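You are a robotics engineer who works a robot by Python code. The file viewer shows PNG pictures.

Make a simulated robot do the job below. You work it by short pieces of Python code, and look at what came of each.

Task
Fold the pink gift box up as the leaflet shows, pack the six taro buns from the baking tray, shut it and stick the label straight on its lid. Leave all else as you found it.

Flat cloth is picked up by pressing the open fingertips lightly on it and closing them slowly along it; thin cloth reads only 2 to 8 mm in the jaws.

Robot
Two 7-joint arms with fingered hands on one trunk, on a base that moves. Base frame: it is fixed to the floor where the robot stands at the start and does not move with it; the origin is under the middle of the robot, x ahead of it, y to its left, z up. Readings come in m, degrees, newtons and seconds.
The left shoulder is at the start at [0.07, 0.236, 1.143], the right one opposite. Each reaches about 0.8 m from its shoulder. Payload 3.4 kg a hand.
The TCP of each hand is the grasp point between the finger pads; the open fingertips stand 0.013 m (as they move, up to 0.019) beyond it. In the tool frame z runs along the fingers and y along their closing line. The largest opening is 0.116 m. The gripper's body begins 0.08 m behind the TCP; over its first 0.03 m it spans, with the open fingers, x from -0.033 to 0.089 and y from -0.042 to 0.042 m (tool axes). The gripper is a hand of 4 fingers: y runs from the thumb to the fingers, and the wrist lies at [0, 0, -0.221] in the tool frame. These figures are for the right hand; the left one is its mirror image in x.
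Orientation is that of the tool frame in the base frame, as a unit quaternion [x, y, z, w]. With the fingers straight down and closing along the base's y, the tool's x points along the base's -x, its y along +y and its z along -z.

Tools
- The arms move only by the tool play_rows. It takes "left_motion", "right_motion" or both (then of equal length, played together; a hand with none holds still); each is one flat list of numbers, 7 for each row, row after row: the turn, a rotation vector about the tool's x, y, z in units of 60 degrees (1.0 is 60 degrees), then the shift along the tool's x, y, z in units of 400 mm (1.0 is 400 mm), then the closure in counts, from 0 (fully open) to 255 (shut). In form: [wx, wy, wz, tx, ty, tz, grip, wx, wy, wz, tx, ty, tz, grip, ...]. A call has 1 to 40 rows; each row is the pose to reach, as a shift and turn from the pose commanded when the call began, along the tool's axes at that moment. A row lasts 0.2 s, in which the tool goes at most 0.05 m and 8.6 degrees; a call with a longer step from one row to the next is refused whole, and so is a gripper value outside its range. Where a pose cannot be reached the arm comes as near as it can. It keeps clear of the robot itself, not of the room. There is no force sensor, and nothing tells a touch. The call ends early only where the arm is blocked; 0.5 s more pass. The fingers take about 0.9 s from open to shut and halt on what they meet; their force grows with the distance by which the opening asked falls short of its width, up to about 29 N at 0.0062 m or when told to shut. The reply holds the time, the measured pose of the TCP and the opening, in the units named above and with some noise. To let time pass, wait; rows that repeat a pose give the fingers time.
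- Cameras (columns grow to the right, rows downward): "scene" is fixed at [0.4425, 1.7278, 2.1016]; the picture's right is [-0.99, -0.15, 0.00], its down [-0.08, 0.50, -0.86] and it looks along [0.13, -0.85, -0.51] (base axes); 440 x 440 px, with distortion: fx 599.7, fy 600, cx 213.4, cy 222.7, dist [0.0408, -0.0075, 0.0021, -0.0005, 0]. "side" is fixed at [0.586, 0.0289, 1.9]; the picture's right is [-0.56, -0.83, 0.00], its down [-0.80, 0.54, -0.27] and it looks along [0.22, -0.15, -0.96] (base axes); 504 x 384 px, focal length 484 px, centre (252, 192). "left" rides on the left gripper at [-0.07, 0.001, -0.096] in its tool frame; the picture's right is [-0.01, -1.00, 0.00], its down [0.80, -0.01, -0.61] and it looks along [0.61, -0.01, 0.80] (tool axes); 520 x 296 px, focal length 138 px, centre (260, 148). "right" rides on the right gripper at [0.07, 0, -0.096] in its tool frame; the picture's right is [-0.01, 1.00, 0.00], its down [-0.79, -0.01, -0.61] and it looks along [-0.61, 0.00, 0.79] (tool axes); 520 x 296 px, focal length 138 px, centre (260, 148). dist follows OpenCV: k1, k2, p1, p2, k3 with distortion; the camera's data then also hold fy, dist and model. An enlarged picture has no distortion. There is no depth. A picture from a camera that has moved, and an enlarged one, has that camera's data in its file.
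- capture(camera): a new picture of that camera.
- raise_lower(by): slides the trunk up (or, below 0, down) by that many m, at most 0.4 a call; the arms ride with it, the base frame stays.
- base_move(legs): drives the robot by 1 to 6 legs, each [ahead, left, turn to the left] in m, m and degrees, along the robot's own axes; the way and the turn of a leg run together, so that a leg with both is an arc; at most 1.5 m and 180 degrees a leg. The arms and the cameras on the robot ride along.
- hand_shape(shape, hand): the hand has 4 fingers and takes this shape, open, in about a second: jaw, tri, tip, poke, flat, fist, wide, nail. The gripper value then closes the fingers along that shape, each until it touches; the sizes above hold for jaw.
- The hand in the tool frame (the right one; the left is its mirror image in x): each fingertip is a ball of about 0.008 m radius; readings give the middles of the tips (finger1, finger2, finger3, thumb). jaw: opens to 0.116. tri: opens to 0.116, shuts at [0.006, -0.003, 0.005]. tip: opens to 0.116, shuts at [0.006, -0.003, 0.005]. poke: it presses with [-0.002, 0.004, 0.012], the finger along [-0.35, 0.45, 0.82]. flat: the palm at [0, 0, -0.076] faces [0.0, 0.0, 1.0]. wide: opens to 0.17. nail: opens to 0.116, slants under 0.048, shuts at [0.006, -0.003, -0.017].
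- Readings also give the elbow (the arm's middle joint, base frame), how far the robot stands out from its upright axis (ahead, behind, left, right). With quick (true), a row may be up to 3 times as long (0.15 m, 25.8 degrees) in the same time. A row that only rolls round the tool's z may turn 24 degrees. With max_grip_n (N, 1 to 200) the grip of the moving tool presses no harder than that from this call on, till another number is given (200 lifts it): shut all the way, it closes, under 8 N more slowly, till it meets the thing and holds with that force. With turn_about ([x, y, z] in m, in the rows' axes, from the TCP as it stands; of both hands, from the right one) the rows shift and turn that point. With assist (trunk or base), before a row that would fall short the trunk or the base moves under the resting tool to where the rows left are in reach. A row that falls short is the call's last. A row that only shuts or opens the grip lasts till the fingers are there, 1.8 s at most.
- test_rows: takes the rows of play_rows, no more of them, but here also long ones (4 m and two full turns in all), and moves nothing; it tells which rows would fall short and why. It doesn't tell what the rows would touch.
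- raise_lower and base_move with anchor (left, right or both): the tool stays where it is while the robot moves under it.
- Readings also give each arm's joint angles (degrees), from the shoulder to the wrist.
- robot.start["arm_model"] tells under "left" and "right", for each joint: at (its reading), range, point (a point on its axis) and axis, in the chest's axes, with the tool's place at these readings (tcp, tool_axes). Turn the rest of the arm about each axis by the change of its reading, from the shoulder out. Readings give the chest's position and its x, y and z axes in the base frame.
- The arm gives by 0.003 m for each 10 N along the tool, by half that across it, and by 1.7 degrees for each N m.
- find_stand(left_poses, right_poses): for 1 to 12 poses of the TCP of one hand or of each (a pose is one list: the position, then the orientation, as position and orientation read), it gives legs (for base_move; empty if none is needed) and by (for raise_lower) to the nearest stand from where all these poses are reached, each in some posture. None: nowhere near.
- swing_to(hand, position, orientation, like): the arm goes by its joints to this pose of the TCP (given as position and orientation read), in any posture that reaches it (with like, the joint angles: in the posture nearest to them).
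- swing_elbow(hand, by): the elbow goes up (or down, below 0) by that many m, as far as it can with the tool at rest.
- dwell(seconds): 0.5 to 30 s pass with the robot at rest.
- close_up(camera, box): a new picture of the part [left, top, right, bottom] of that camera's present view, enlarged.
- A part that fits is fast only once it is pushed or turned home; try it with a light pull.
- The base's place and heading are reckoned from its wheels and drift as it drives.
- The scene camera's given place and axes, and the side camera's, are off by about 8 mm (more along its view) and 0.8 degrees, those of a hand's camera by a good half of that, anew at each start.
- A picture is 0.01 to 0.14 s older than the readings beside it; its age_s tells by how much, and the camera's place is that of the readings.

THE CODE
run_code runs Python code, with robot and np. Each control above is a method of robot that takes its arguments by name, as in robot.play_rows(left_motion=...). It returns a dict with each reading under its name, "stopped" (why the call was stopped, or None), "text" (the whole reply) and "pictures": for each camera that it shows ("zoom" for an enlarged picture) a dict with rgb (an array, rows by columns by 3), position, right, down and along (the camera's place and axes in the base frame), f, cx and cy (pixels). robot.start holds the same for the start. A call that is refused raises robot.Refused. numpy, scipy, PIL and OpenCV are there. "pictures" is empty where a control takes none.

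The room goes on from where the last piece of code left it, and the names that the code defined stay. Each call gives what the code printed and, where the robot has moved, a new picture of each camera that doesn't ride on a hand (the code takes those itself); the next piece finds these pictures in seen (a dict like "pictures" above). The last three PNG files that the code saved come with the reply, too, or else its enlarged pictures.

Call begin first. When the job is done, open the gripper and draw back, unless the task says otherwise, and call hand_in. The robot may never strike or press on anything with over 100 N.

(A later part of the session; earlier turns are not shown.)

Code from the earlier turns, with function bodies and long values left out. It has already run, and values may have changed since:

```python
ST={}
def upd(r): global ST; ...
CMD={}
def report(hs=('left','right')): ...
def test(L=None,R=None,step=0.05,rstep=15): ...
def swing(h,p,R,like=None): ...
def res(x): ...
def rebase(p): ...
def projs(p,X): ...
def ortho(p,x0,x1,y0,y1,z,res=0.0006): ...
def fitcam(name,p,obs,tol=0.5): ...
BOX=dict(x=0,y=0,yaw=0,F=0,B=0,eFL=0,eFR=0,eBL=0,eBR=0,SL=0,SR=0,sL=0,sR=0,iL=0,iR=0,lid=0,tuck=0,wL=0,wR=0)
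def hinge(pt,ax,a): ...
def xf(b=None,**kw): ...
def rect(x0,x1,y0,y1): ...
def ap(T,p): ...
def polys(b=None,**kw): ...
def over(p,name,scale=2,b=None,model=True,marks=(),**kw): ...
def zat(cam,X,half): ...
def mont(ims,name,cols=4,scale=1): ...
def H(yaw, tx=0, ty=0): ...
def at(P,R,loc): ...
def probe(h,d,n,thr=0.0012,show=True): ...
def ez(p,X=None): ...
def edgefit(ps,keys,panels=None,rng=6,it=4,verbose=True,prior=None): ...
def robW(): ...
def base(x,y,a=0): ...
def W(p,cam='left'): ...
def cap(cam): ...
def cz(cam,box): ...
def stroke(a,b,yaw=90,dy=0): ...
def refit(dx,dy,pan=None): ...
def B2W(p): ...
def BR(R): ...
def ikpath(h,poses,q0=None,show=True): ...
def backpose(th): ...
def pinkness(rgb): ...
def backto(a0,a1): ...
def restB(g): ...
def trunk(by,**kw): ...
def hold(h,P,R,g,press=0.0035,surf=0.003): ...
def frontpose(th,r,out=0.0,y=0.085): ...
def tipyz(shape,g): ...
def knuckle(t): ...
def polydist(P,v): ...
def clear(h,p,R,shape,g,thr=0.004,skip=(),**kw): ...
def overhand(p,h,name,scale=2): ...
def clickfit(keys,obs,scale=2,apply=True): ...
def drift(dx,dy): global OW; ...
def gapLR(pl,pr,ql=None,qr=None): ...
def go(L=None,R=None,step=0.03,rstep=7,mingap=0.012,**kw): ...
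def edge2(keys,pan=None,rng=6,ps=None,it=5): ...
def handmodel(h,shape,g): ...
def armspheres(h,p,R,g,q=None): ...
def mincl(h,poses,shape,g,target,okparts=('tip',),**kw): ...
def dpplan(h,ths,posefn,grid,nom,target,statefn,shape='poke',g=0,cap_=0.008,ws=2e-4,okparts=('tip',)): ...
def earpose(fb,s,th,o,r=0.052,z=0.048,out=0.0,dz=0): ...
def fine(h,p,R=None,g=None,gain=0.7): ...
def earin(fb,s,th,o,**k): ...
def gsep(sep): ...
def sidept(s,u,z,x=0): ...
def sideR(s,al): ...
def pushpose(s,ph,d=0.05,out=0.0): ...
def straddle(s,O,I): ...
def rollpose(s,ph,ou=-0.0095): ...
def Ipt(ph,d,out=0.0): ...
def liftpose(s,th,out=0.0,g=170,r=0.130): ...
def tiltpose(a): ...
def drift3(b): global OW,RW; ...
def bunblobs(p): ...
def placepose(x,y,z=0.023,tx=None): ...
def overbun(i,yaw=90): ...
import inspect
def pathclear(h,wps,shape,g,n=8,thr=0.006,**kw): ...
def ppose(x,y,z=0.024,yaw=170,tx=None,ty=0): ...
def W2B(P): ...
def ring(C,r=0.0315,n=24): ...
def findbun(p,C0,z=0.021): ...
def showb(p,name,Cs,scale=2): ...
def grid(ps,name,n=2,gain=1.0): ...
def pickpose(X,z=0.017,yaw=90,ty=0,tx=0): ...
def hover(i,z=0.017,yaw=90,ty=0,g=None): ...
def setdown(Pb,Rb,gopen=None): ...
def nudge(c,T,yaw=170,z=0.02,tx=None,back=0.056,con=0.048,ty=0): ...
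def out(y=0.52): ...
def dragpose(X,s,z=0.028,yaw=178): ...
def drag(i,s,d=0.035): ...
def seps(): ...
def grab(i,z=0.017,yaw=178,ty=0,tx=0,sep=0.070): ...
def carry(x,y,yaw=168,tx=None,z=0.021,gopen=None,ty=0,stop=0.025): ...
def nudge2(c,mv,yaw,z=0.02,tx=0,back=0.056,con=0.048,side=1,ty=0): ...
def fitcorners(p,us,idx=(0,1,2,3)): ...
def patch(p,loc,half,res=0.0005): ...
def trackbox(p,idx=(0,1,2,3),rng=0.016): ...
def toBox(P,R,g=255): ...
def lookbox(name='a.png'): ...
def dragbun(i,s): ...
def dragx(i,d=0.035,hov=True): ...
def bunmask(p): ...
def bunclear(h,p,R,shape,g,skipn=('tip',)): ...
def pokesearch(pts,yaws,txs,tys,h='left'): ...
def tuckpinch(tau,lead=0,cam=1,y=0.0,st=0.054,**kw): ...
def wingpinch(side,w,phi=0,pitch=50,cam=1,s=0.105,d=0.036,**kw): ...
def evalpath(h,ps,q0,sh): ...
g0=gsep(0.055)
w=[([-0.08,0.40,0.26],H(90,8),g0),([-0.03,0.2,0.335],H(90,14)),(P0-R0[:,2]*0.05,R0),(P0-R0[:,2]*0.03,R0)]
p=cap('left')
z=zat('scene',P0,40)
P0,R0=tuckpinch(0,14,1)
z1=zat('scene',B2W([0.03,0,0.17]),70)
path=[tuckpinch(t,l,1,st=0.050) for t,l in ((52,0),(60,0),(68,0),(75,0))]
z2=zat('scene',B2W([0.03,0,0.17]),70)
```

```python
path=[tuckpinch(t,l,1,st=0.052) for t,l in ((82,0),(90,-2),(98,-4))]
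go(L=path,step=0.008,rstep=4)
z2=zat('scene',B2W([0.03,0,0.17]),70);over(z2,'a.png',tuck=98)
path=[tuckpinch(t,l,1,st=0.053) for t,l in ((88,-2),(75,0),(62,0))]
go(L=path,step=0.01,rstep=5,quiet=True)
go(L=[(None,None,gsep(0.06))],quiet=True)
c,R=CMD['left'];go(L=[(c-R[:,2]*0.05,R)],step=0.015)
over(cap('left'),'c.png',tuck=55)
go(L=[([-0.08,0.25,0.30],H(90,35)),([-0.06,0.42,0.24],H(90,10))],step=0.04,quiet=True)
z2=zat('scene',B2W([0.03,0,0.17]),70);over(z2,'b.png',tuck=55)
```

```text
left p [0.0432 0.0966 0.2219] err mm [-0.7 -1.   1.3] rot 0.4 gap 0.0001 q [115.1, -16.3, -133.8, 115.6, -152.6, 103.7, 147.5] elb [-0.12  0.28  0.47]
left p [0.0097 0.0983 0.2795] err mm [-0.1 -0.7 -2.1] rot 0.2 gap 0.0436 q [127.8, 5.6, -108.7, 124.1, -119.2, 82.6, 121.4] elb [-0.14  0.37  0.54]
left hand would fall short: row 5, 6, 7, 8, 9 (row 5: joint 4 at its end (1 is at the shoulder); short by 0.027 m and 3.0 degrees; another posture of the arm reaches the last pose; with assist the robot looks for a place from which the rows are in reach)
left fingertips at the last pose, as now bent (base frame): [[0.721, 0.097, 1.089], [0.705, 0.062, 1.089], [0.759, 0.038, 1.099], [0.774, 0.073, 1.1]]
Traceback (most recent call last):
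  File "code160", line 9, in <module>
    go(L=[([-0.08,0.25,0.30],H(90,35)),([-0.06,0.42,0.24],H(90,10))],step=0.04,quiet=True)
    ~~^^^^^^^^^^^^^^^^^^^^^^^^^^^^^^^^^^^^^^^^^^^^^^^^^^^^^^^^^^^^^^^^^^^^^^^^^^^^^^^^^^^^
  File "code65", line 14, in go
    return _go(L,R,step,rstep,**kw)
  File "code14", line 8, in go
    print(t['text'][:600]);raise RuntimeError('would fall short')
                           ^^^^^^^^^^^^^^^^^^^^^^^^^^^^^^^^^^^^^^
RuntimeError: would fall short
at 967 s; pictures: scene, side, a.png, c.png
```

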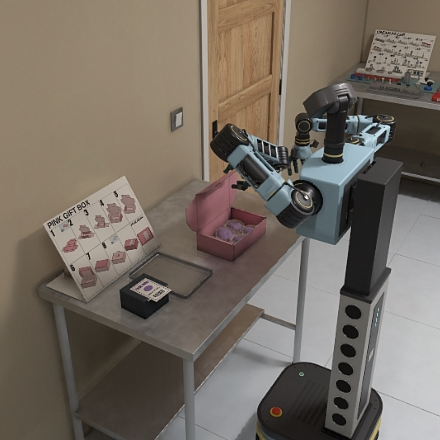

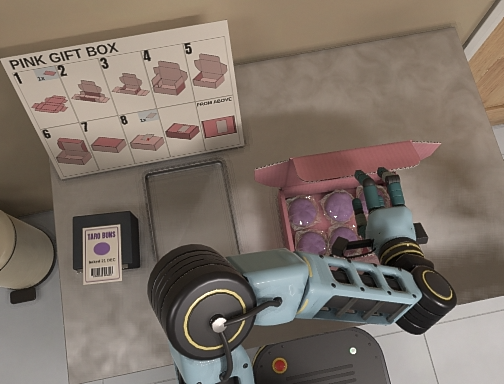

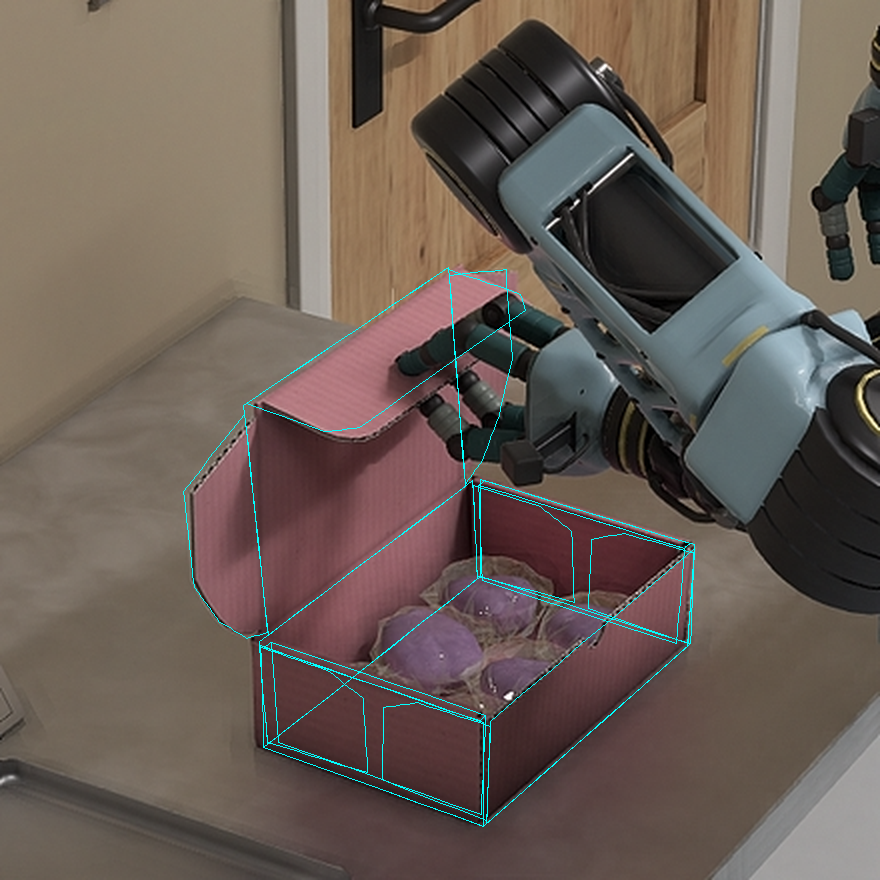

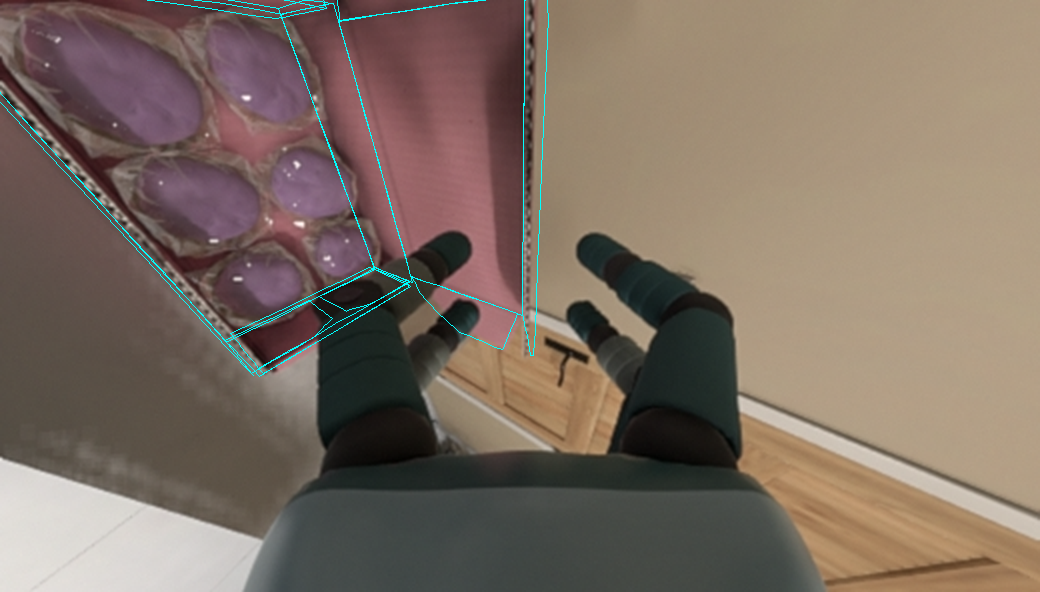

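```python
BOX['tuck']=60
base(-0.495,0.102)
report()
go(L=[([-0.06,0.20,0.33],H(90,20)),([-0.10,0.48,0.30],H(90,0))],step=0.04)
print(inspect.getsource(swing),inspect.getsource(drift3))
ps=edge2(['x','y','yaw','lid','tuck'],rng=6)
over(ps[0],'a.png');over(ps[1],'b.png');print(BOX)
```

```text
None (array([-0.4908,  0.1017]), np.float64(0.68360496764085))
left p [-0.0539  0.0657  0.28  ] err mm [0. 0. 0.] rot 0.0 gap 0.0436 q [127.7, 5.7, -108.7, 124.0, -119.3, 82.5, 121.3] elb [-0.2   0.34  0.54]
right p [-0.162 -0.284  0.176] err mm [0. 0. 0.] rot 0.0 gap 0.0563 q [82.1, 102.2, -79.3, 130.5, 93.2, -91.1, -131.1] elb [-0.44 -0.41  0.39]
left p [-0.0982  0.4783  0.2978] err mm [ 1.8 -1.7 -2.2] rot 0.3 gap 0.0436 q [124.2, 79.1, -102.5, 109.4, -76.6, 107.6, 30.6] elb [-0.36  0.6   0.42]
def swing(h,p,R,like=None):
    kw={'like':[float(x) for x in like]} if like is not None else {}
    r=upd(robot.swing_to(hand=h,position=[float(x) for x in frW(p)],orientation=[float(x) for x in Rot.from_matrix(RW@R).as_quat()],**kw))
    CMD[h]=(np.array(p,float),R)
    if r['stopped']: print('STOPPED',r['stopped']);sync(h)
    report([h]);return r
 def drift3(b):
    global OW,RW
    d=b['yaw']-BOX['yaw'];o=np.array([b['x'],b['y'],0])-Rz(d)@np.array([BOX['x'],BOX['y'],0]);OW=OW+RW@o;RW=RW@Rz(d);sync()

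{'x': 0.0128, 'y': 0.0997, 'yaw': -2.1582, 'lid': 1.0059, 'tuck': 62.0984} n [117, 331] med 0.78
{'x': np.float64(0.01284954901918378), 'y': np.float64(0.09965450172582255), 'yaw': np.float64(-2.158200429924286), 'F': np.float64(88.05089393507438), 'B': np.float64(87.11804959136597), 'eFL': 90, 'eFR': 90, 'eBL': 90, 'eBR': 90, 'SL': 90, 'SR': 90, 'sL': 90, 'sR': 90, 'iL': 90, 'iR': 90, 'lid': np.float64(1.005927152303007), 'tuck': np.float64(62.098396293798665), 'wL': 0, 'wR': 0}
at 972 s; pictures: scene, side, a.png, b.png
```

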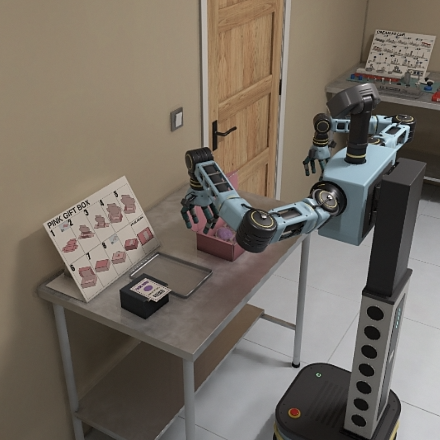

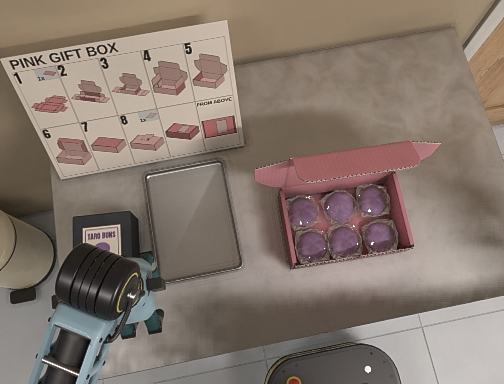

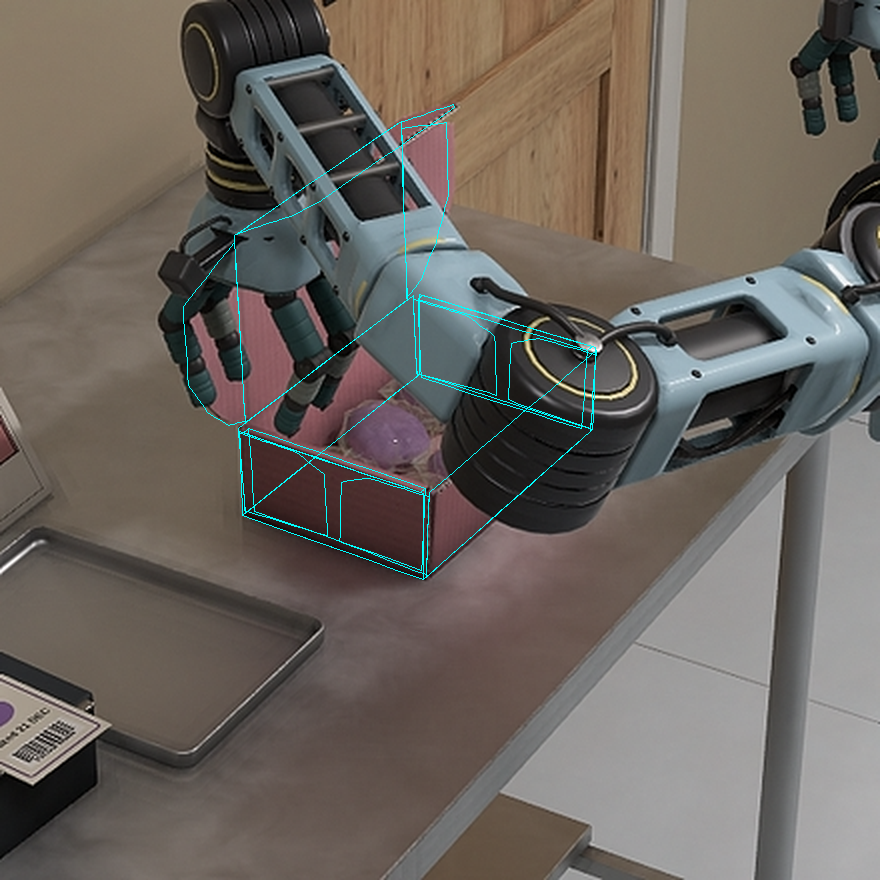

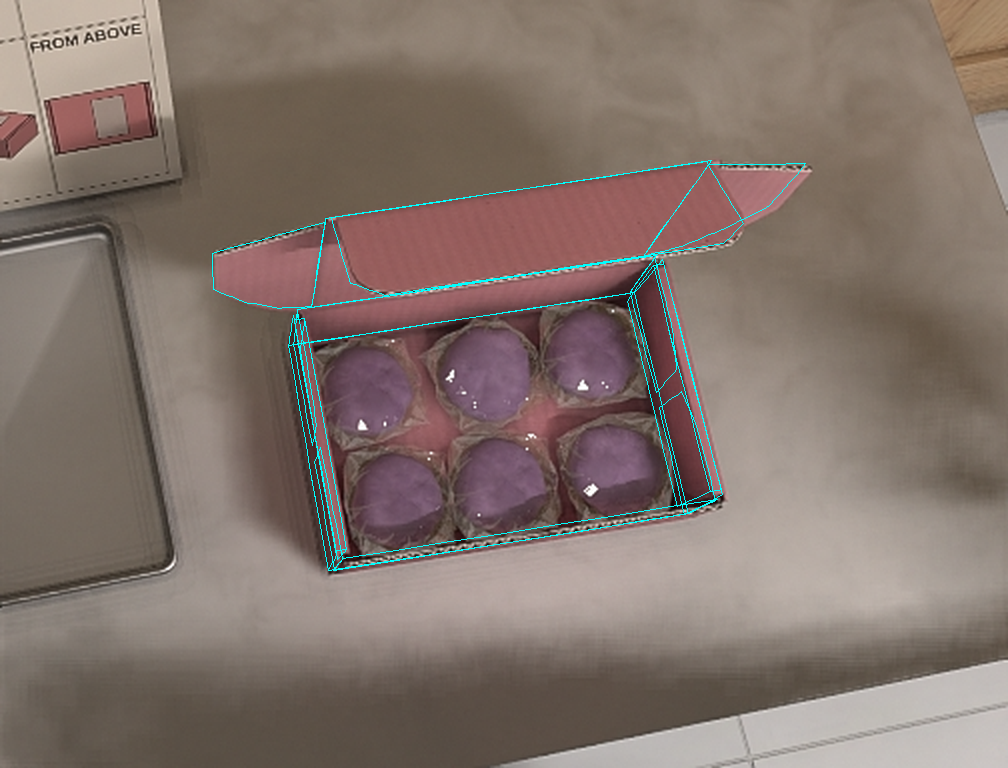

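```python
z=zat('side',B2W([0,0,0.03]),60);trackbox(z)
edgefit([zat('side',B2W([0.05,0,0.13]),75)],['lid','tuck'],panels=['lid','tuck','wL','wR'],rng=8,it=5)
PITCH=56
print(wingpinch('L',0,0,PITCH,1)[1].round(2),wingpinch('R',0,0,PITCH,1)[1].round(2))
RL=wingpinch('L',0,0,PITCH,1)[1]
r=swing('left',[-0.05,0.42,0.30],RL,like=[105,60,-96,100,115,-75,-145])
trunk(-0.055);report()
```

```text
0 0.91 [-1.5 -1. ] | 1 0.76 [-3.5 -0.5] | 2 0.9 [-1.5  0.5] | 3 0.96 [-3.5  0.5] | box [ 0.0103  0.0996 -2.6341] res mm [ 0.   0.2  0.  -0.3 -0.   0.   0.   0. ]
{'lid': 0.0219, 'tuck': 62.7043} n [151] med 0.68
[[-0.01 -1.   -0.07]
 [-0.83  0.05 -0.56]
 [ 0.56  0.05 -0.83]] [[-0.07 -1.   -0.02]
 [-0.83  0.05  0.56]
 [-0.56  0.05 -0.83]]
left p [-0.0515  0.4211  0.3007] err mm [-1.5  1.1  0.7] rot 0.2 gap 0.0436 q [102.0, 73.6, -87.0, 89.2, 127.2, -97.4, -160.0] elb [-0.33  0.59  0.4 ]
None [0.2165, -0.0483, 1.185]
left p [-0.051   0.4208  0.2448] err mm [0. 0. 0.] rot 0.0 gap 0.0436 q [103.9, 73.3, -88.7, 88.9, 127.7, -97.5, -159.8] elb [-0.33  0.59  0.35]
right p [-0.1642 -0.285   0.1207] err mm [0. 0. 0.] rot 0.0 gap 0.0563 q [79.8, 102.3, -76.9, 130.4, 93.7, -90.8, -131.2] elb [-0.44 -0.41  0.34]
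at 979 s; pictures: scene, side, 1610_zoom.png, 1612_zoom.png
```

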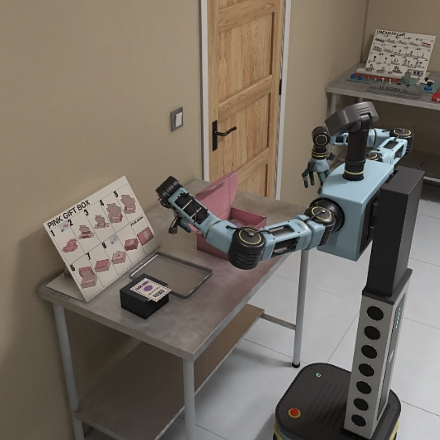

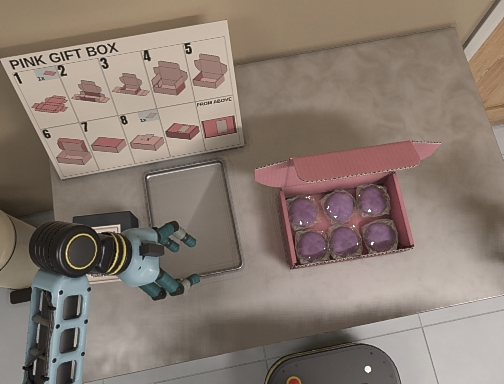

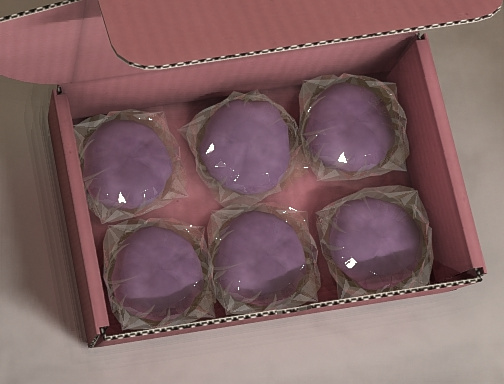

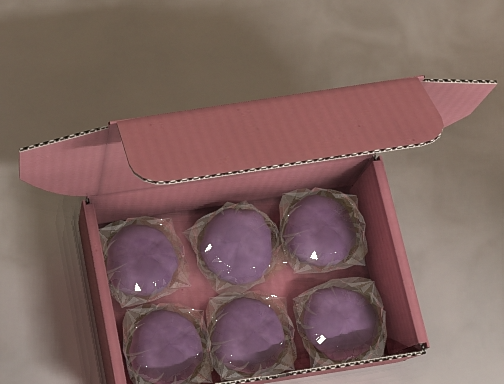

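```python
SEQ=[(0,0),(0,30),(0,62),(0,30),(0,2),(25,2),(50,2),(75,2),(96,2),(96,15),(96,30),(96,42)]
for pitch,s in ((46,0.102),(50,0.102),(54,0.098),(58,0.095)):
    print('pitch',pitch,s)
    for h,side in (('left','L'),('right','R')):
        ps=[wingpinch(side,w,ph,pitch,1,s=s) for w,ph in SEQ];worst={}
        for p_,(w,ph) in zip(ps,SEQ):
            for k,v in clear(h,*p_,'jaw',250,thr=0.012,wL=w,wR=w,lid=BOX['lid']+ph).items():
                if not k.startswith('w'+side+':'): worst[k]=min(worst.get(k,(99,))[:1]+(0,0),(v,w,ph)) if k not in worst or v<worst[k][0] else worst[k]
        e,m,qs=evalpath(h,ps,ST[h+'_joint angles'],np.zeros(3))
        print(h,round(e,1),round(m),worst)
        if pitch==50: print(np.array(qs).round(0))
```

```text
pitch 46 0.102
left 2.2 2 {'tuck:prox+': (3.6, 96, 2), 'lid:tip+': (12.0, 96, 2), 'tuck:body': (9.7, 96, 2)}
right 0.0 11 {'tuck:prox+': (3.6, 96, 2), 'lid:tip+': (12.0, 96, 2), 'tuck:body': (9.7, 96, 2)}
pitch 50 0.102
left 0.0 8 {'tuck:prox+': (-1.6, 96, 2), 'lid:tip+': (11.1, 96, 2), 'tuck:body': (4.4, 96, 2), 'tuck:mid+': (11.8, 96, 2)}
[[  92.   30.  -89.   50.  129.  -84. -164.]
 [  87.   60.  -88.  102.  112.  -48. -162.]
 [  64.   76.  -84.  124.   66.  -11. -151.]
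 [  76.   60.  -74.  102.  106.  -53. -159.]
 [  85.   32.  -74.   55.  117.  -85. -160.]
 [  83.   48.  -76.   86.  107.  -65. -124.]
 [  83.   53.  -78.  106.   82.  -59.  -80.]
 [  84.   47.  -79.  114.   60.  -72.  -39.]
 [  86.   35.  -81.  111.   51.  -88.  -14.]
 [  82.   39.  -87.  124.   32.  -88.   -3.]
 [  76.   41.  -97.  132.    5.  -91.    8.]
 [  72.   40. -107.  131.  -18.  -94.   16.]]
right 0.0 11 {'tuck:prox+': (-1.6, 96, 2), 'lid:tip+': (11.1, 96, 2), 'tuck:body': (4.4, 96, 2), 'tuck:mid+': (11.8, 96, 2)}
[[  80.   41.  -68.   66.  113.  -84. -151.]
 [  69.   67.  -67.  110.   99.  -51. -149.]
 [  34.   81.  -55.  132.   35.  -16. -122.]
 [  52.   62.  -46.  111.   92.  -59. -149.]
 [  70.   39.  -51.   70.  101.  -89. -149.]
 [  62.   51.  -49.   96.   91.  -74. -114.]
 [  60.   53.  -50.  113.   69.  -72.  -75.]
 [  62.   44.  -54.  119.   48.  -88.  -41.]
 [  65.   31.  -59.  114.   36. -104.  -20.]
 [  61.   36.  -66.  126.   20. -102.  -12.]
 [  56.   40.  -79.  133.   -5.  -99.   -3.]
 [  52.   40.  -90.  131.  -27.  -99.    5.]]
pitch 54 0.098
left 0.0 10 {'tuck:body': (-1.6, 96, 2), 'tuck:prox+': (-4.8, 96, 2), 'lid:tip+': (10.3, 96, 2)}
right 0.0 11 {'tuck:body': (-1.6, 96, 2), 'tuck:prox+': (-4.8, 96, 2), 'lid:tip+': (10.3, 96, 2)}
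pitch 58 0.095
left 0.0 11 {'lid:tip+': (9.5, 96, 2), 'lid:tip-': (11.7, 0, 0), 'tuck:prox+': (-8.5, 96, 2), 'tuck:body': (-7.6, 96, 2)}
right 0.0 9 {'lid:tip+': (9.5, 96, 2), 'lid:tip-': (11.7, 0, 0), 'tuck:prox+': (-8.5, 96, 2), 'tuck:body': (-7.6, 96, 2)}
at 979 s; pictures: none, as the robot has not moved
```

```python
WP=dict(pitch=47,cam=1,s=0.097,d=0.037)
g0=gsep(0.06)
SEQ=[(0,0),(0,30),(0,58),(0,30),(0,7),(25,7),(50,7),(75,7),(96,7),(96,15),(96,22),(96,30),(96,37),(96,44)]
for h,side in (('left','L'),('right','R')):
    ps=[wingpinch(side,w,ph,**WP) for w,ph in SEQ];worst={}
    for p_,(w,ph) in zip(ps,SEQ):
        for k,v in clear(h,*p_,'jaw',250,thr=0.02,wL=w,wR=w,lid=BOX['lid']+ph).items():
            if not k.startswith('w'+side+':') and (k not in worst or v<worst[k][0]): worst[k]=(v,w,ph)
    e,m,qs=evalpath(h,ps,ST[h+'_joint angles'],np.zeros(3));print(h,round(e,1),round(m),worst)
PL,RL=wingpinch('L',0,0,**WP);PR,RR=wingpinch('R',0,0,**WP)
wl=[(PL-RL[:,2]*0.11,RL,g0),(PL-RL[:,2]*0.06,RL)];wr=[([-0.08,-0.2,0.22],H(80,0,25),g0),(PR-RR[:,2]*0.11,RR),(PR-RR[:,2]*0.06,RR)]
print(pathclear('left',wl,'jaw',g0),pathclear('right',wr,'jaw',g0))
go(L=wl,R=wr,step=0.035,max_grip_n=29)
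upd(robot.dwell(seconds=0.5))
pl=cap('left');pr=cap('right');over(pl,'a.png');over(pr,'b.png')
```

```text
left 1.6 2 {'lid:tip+': (12.7, 96, 7), 'lid:tip-': (14.7, 0, 0), 'tuck:prox+': (6.7, 96, 7), 'lid:mid+': (19.6, 96, 7), 'tuck:body': (9.4, 96, 7), 'tuck:mid+': (18.3, 96, 7), 'tuck:nub': (15.6, 96, 7), 'SL:mid-': (19.0, 96, 44), 'sL:mid-': (19.0, 96, 44), 'sL:tip-': (19.5, 96, 44), 'iL:mid-': (19.6, 96, 44), 'iL:tip-': (19.6, 96, 44)}
right 0.0 12 {'lid:tip+': (12.7, 96, 7), 'lid:tip-': (14.7, 0, 0), 'tuck:prox+': (6.7, 96, 7), 'lid:mid+': (19.6, 96, 7), 'tuck:body': (9.4, 96, 7), 'tuck:mid+': (18.3, 96, 7), 'tuck:nub': (15.6, 96, 7), 'SR:mid-': (19.0, 96, 44), 'sR:mid-': (19.0, 96, 44), 'sR:tip-': (19.5, 96, 44), 'iR:mid-': (19.6, 96, 44), 'iR:tip-': (19.6, 96, 44)}
{} {}
left p [0.1097 0.2843 0.2183] err mm [ 2.  -1.1  1.5] rot 0.4 gap 0.0436 q [89.8, 31.5, -75.5, 43.3, 122.6, -93.8, -166.0] elb [-0.18  0.46  0.33]
right p [ 0.0915 -0.0928  0.216 ] err mm [ 1.3  1.5 -0.8] rot 0.2 gap 0.0438 q [84.5, 44.6, -69.7, 62.5, 119.8, -88.6, -155.4] elb [-0.2  -0.3   0.32]
at 983 s; pictures: scene, side, a.png, b.png
```

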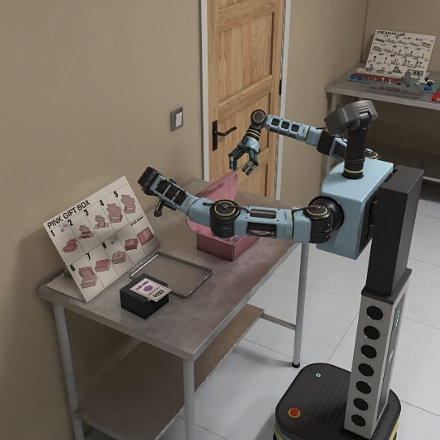

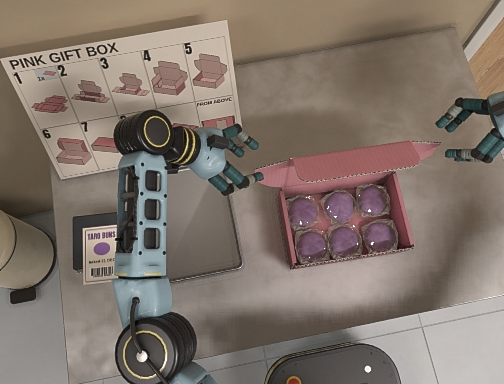

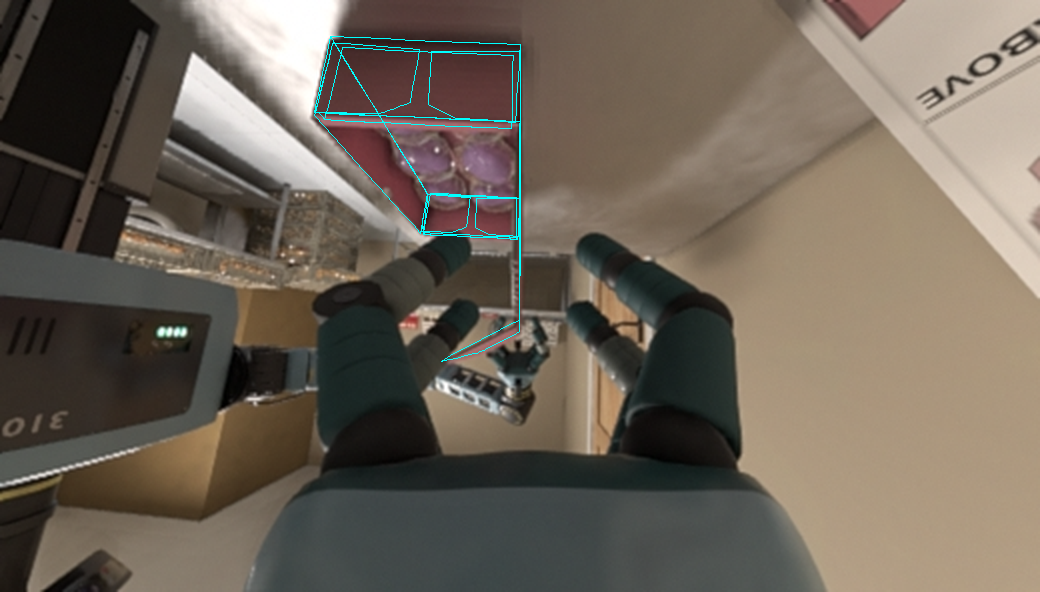

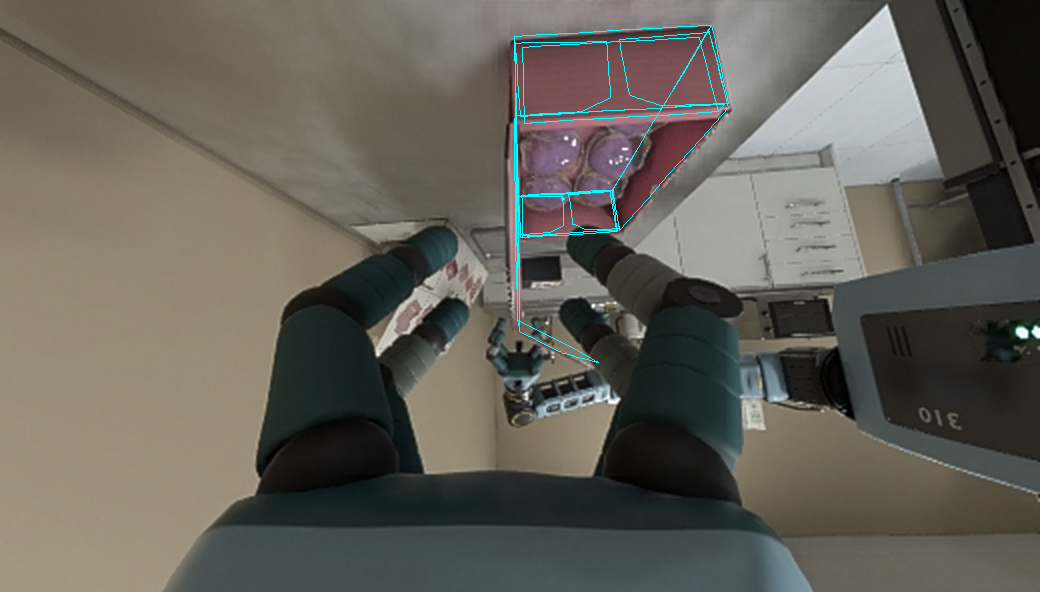

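```python
zl=cz('left',[110,5,400,170]);zr=cz('right',[140,5,430,170])
over(zl,'a.png');over(zr,'b.png')
```

```text
at 983 s; pictures: a.png, b.png
```

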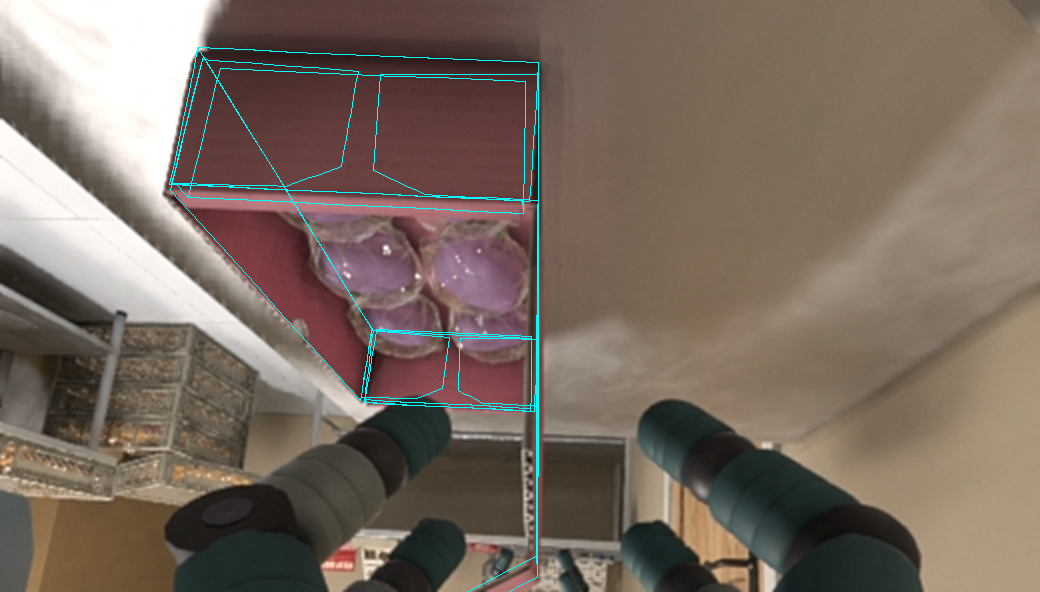

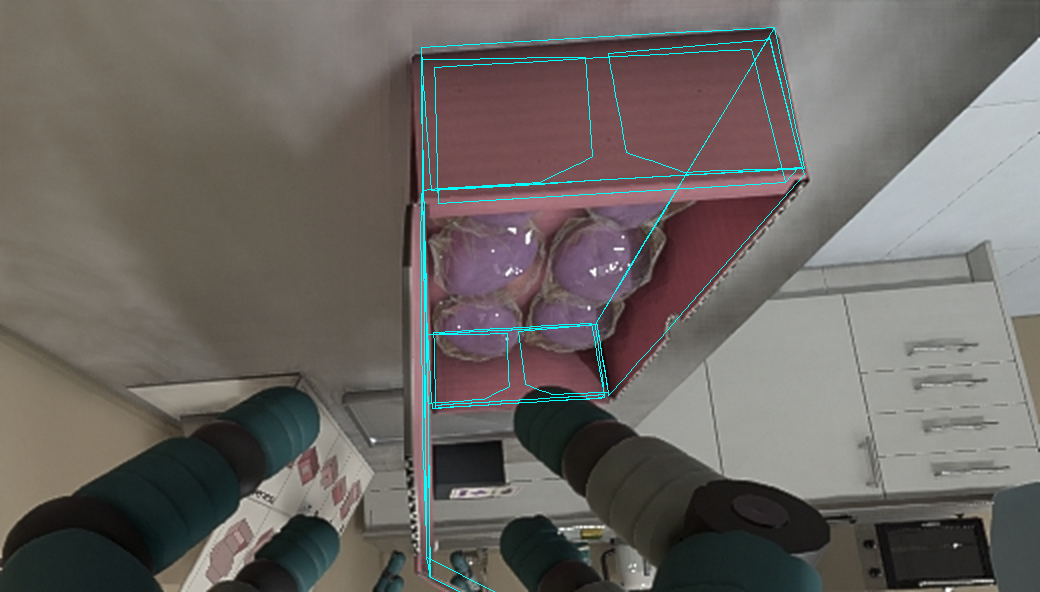

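```python
def wp2(seq,gl=None,gr=None,**kw):
    return dict(L=[(*wingpinch('L',w,ph,**dict(WP,**kw)),gl) for w,ph in seq],R=[(*wingpinch('R',w,ph,**dict(WP,**kw)),gr) for w,ph in seq])
go(L=[(PL+[-0.001,0,0],RL)],R=[(PR+[0.002,0,0],RR)],step=0.012)
go(L=[(None,None,255)],R=[(None,None,255)],max_grip_n=29)
z=zat('side',B2W([0.05,0,0.13]),85);over(z,'a.png')
go(**wp2([(0,p) for p in (3,8,14,22,30)]),step=0.01,rstep=4)
z=zat('side',B2W([0.05,0,0.13]),85);over(z,'b.png',lid=30)
over(cap('left'),'c.png',lid=30)
```

```text
left p [0.1032 0.2428 0.1748] err mm [ 0.6 -1.8  1.8] rot 0.4 gap 0.0436 q [84.5, 32.0, -75.5, 52.2, 121.4, -85.8, -162.4] elb [-0.18  0.46  0.31]
right p [ 0.0917 -0.0515  0.171 ] err mm [-0.2  1.8 -2. ] rot 0.2 gap 0.0438 q [81.8, 42.6, -74.0, 66.6, 120.1, -80.1, -154.2] elb [-0.2  -0.29  0.3 ]
left p [0.103  0.2432 0.1742] err mm [ 0.3 -1.3  1.2] rot 0.3 gap 0.0001 q [84.6, 31.8, -75.5, 52.0, 121.4, -85.9, -162.5] elb [-0.18  0.46  0.31]
right p [ 0.0921 -0.0512  0.1707] err mm [ 0.2  2.1 -2.3] rot 0.4 gap 0.0016 q [81.8, 42.5, -74.0, 66.5, 120.1, -80.1, -154.1] elb [-0.2  -0.29  0.3 ]
left p [0.0535 0.2452 0.1647] err mm [ 0.5 -1.6  2.6] rot 0.6 gap 0.0001 q [74.2, 59.7, -73.1, 99.5, 110.9, -52.4, -164.5] elb [-0.27  0.56  0.29]
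right p [ 0.0371 -0.0483  0.1612] err mm [-2.2  2.6 -0.9] rot 0.5 gap 0.0019 q [71.2, 67.5, -71.4, 109.3, 104.6, -47.8, -154.6] elb [-0.29 -0.37  0.29]
at 990 s; pictures: scene, side, a.png, b.png, c.png
```

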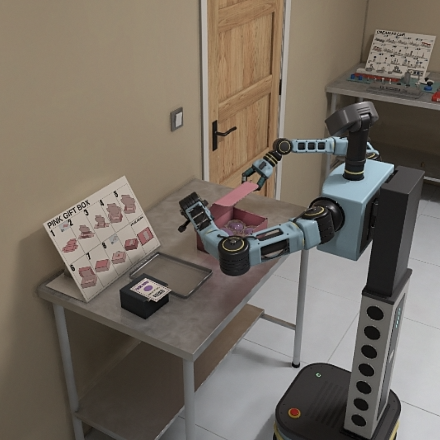

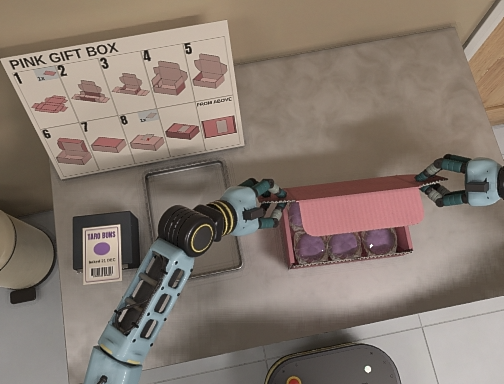

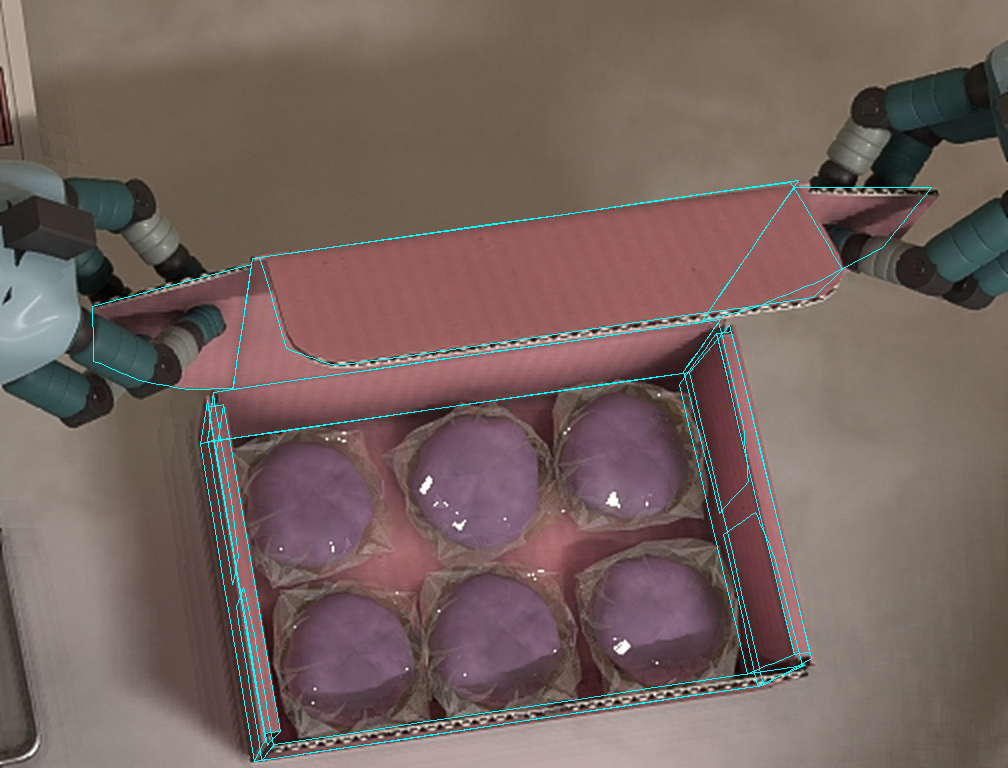

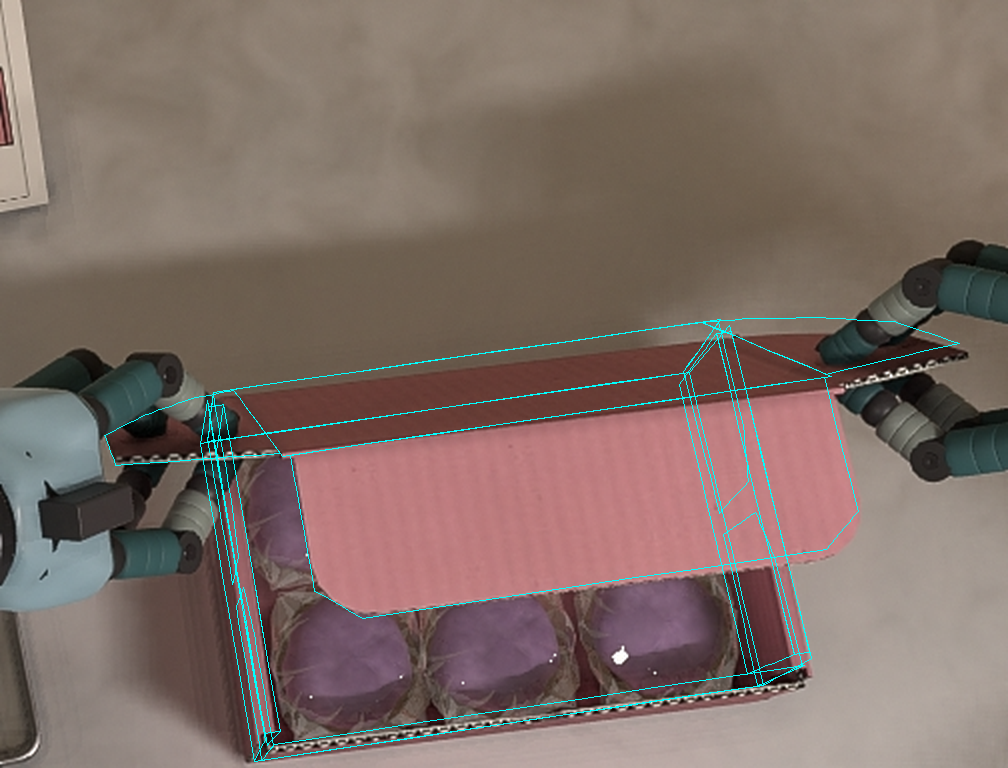

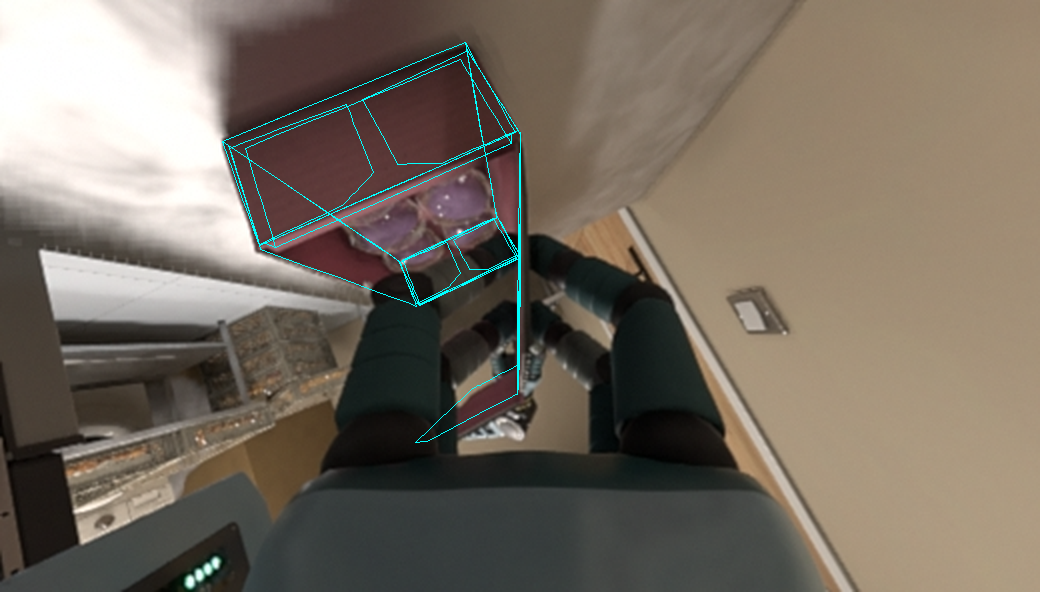

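```python
go(**wp2([(0,p) for p in (37,44,51,58)]),step=0.01,rstep=4)
z=zat('side',B2W([0.05,0,0.13]),85);over(z,'a.png',lid=58)
go(**wp2([(0,p) for p in (50,40,30,22,14,7)]),step=0.012,rstep=4)
z=zat('side',B2W([0.05,0,0.13]),85);over(z,'b.png',lid=7)
over(cap('right'),'c.png',lid=7)
```

```text
left p [0.0161 0.2453 0.1329] err mm [-0.5 -3.2  2.7] rot 0.5 gap 0.0001 q [49.8, 73.8, -65.4, 120.9, 90.3, -18.6, -173.1] elb [-0.35  0.59  0.27]
right p [ 0.0019 -0.0486  0.1301] err mm [-0.9  0.7 -0.1] rot 0.3 gap 0.0019 q [56.5, 80.7, -75.9, 128.1, 62.1, -13.4, -141.6] elb [-0.35 -0.4   0.29]
left p [0.0925 0.2419 0.1752] err mm [ 1.1 -3.2  2.3] rot 0.4 gap 0.0001 q [70.6, 35.1, -52.6, 66.3, 103.6, -86.5, -158.5] elb [-0.2   0.48  0.27]
right p [ 0.0771 -0.0512  0.1721] err mm [-0.6  1.6 -0.8] rot 0.2 gap 0.0019 q [80.2, 50.1, -73.9, 79.7, 117.8, -72.0, -153.6] elb [-0.22 -0.32  0.31]
at 995 s; pictures: scene, side, a.png, b.png, c.png
```

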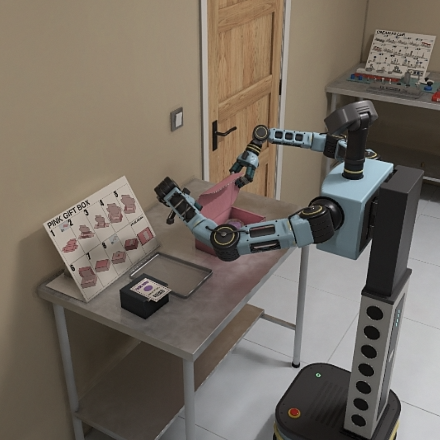

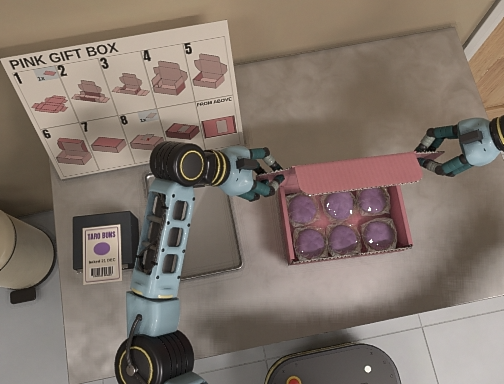

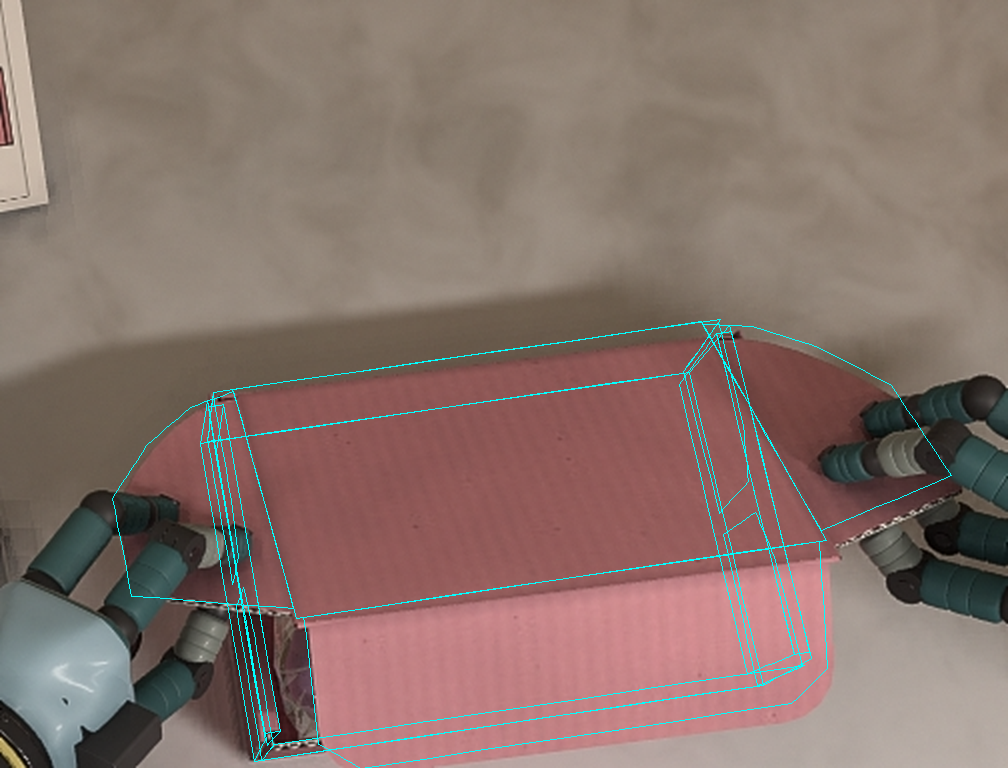

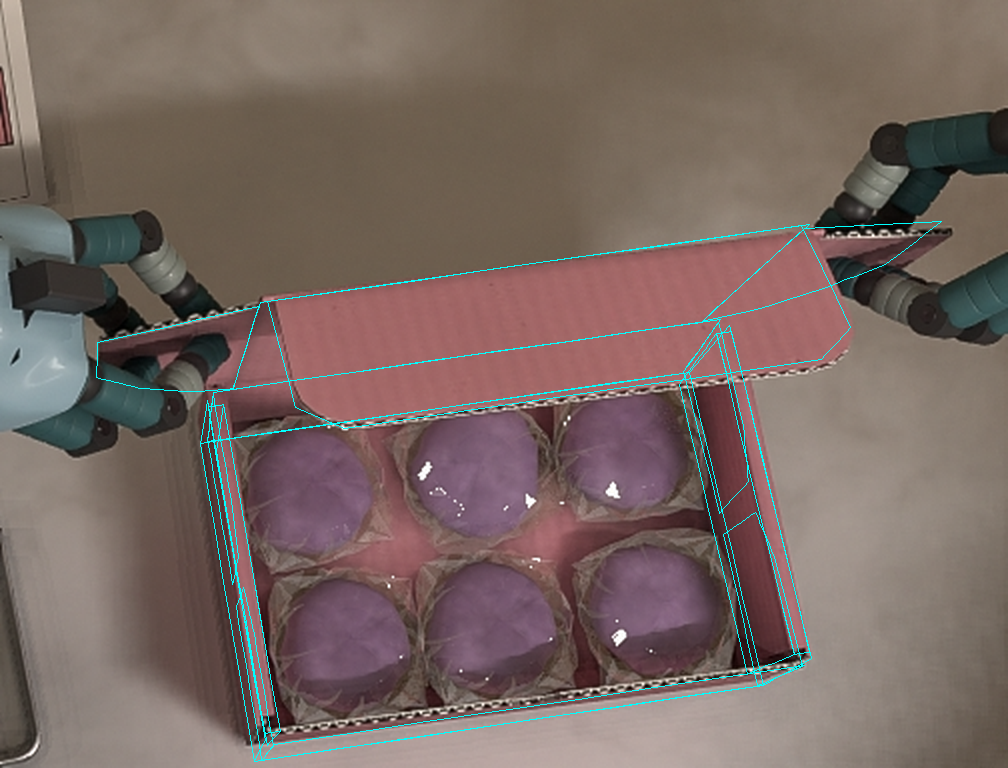

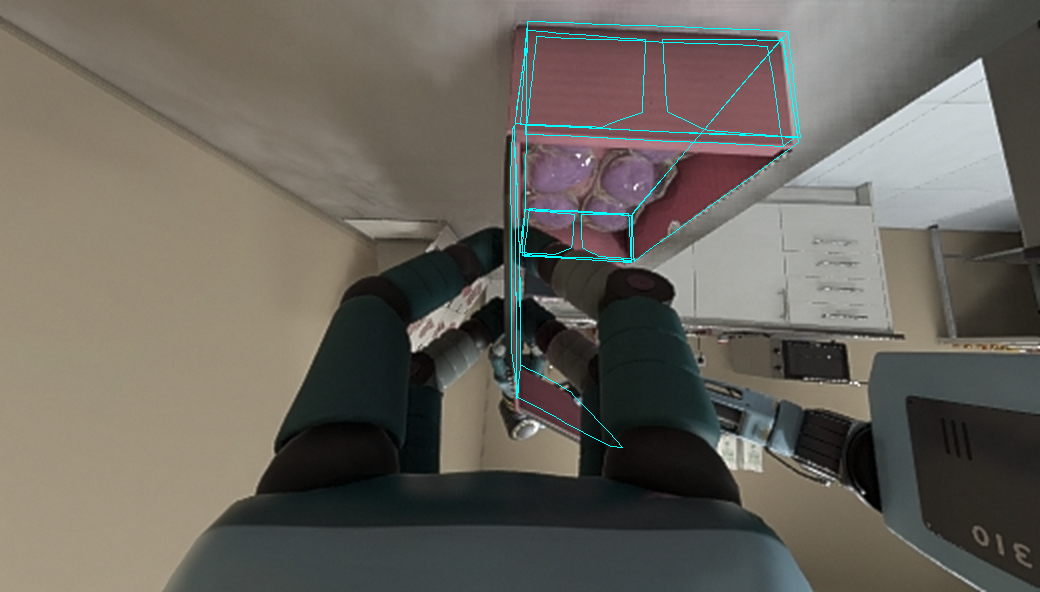

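```python
go(**wp2([(w,5) for w in (6,14,23,32,41,50)]),step=0.01,rstep=5)
z=zat('side',B2W([0.05,0,0.13]),85);over(z,'a.png',lid=5,wL=50,wR=50)
over(cap('left'),'b.png',lid=5,wL=50,wR=50);over(cap('right'),'c.png',lid=5,wL=50,wR=50)
```

```text
left p [0.0646 0.2329 0.1726] err mm [1.  0.9 0.7] rot 0.6 gap 0.0002 q [62.7, 53.9, -57.0, 112.1, 70.6, -60.9, -80.4] elb [-0.26  0.55  0.25]
right p [ 0.0507 -0.0369  0.1721] err mm [-0.5  0.2  0.2] rot 0.1 gap 0.0026 q [85.2, 63.8, -83.6, 119.6, 70.7, -51.4, -65.5] elb [-0.27 -0.36  0.32]
at 998 s; pictures: scene, side, a.png, b.png, c.png
```

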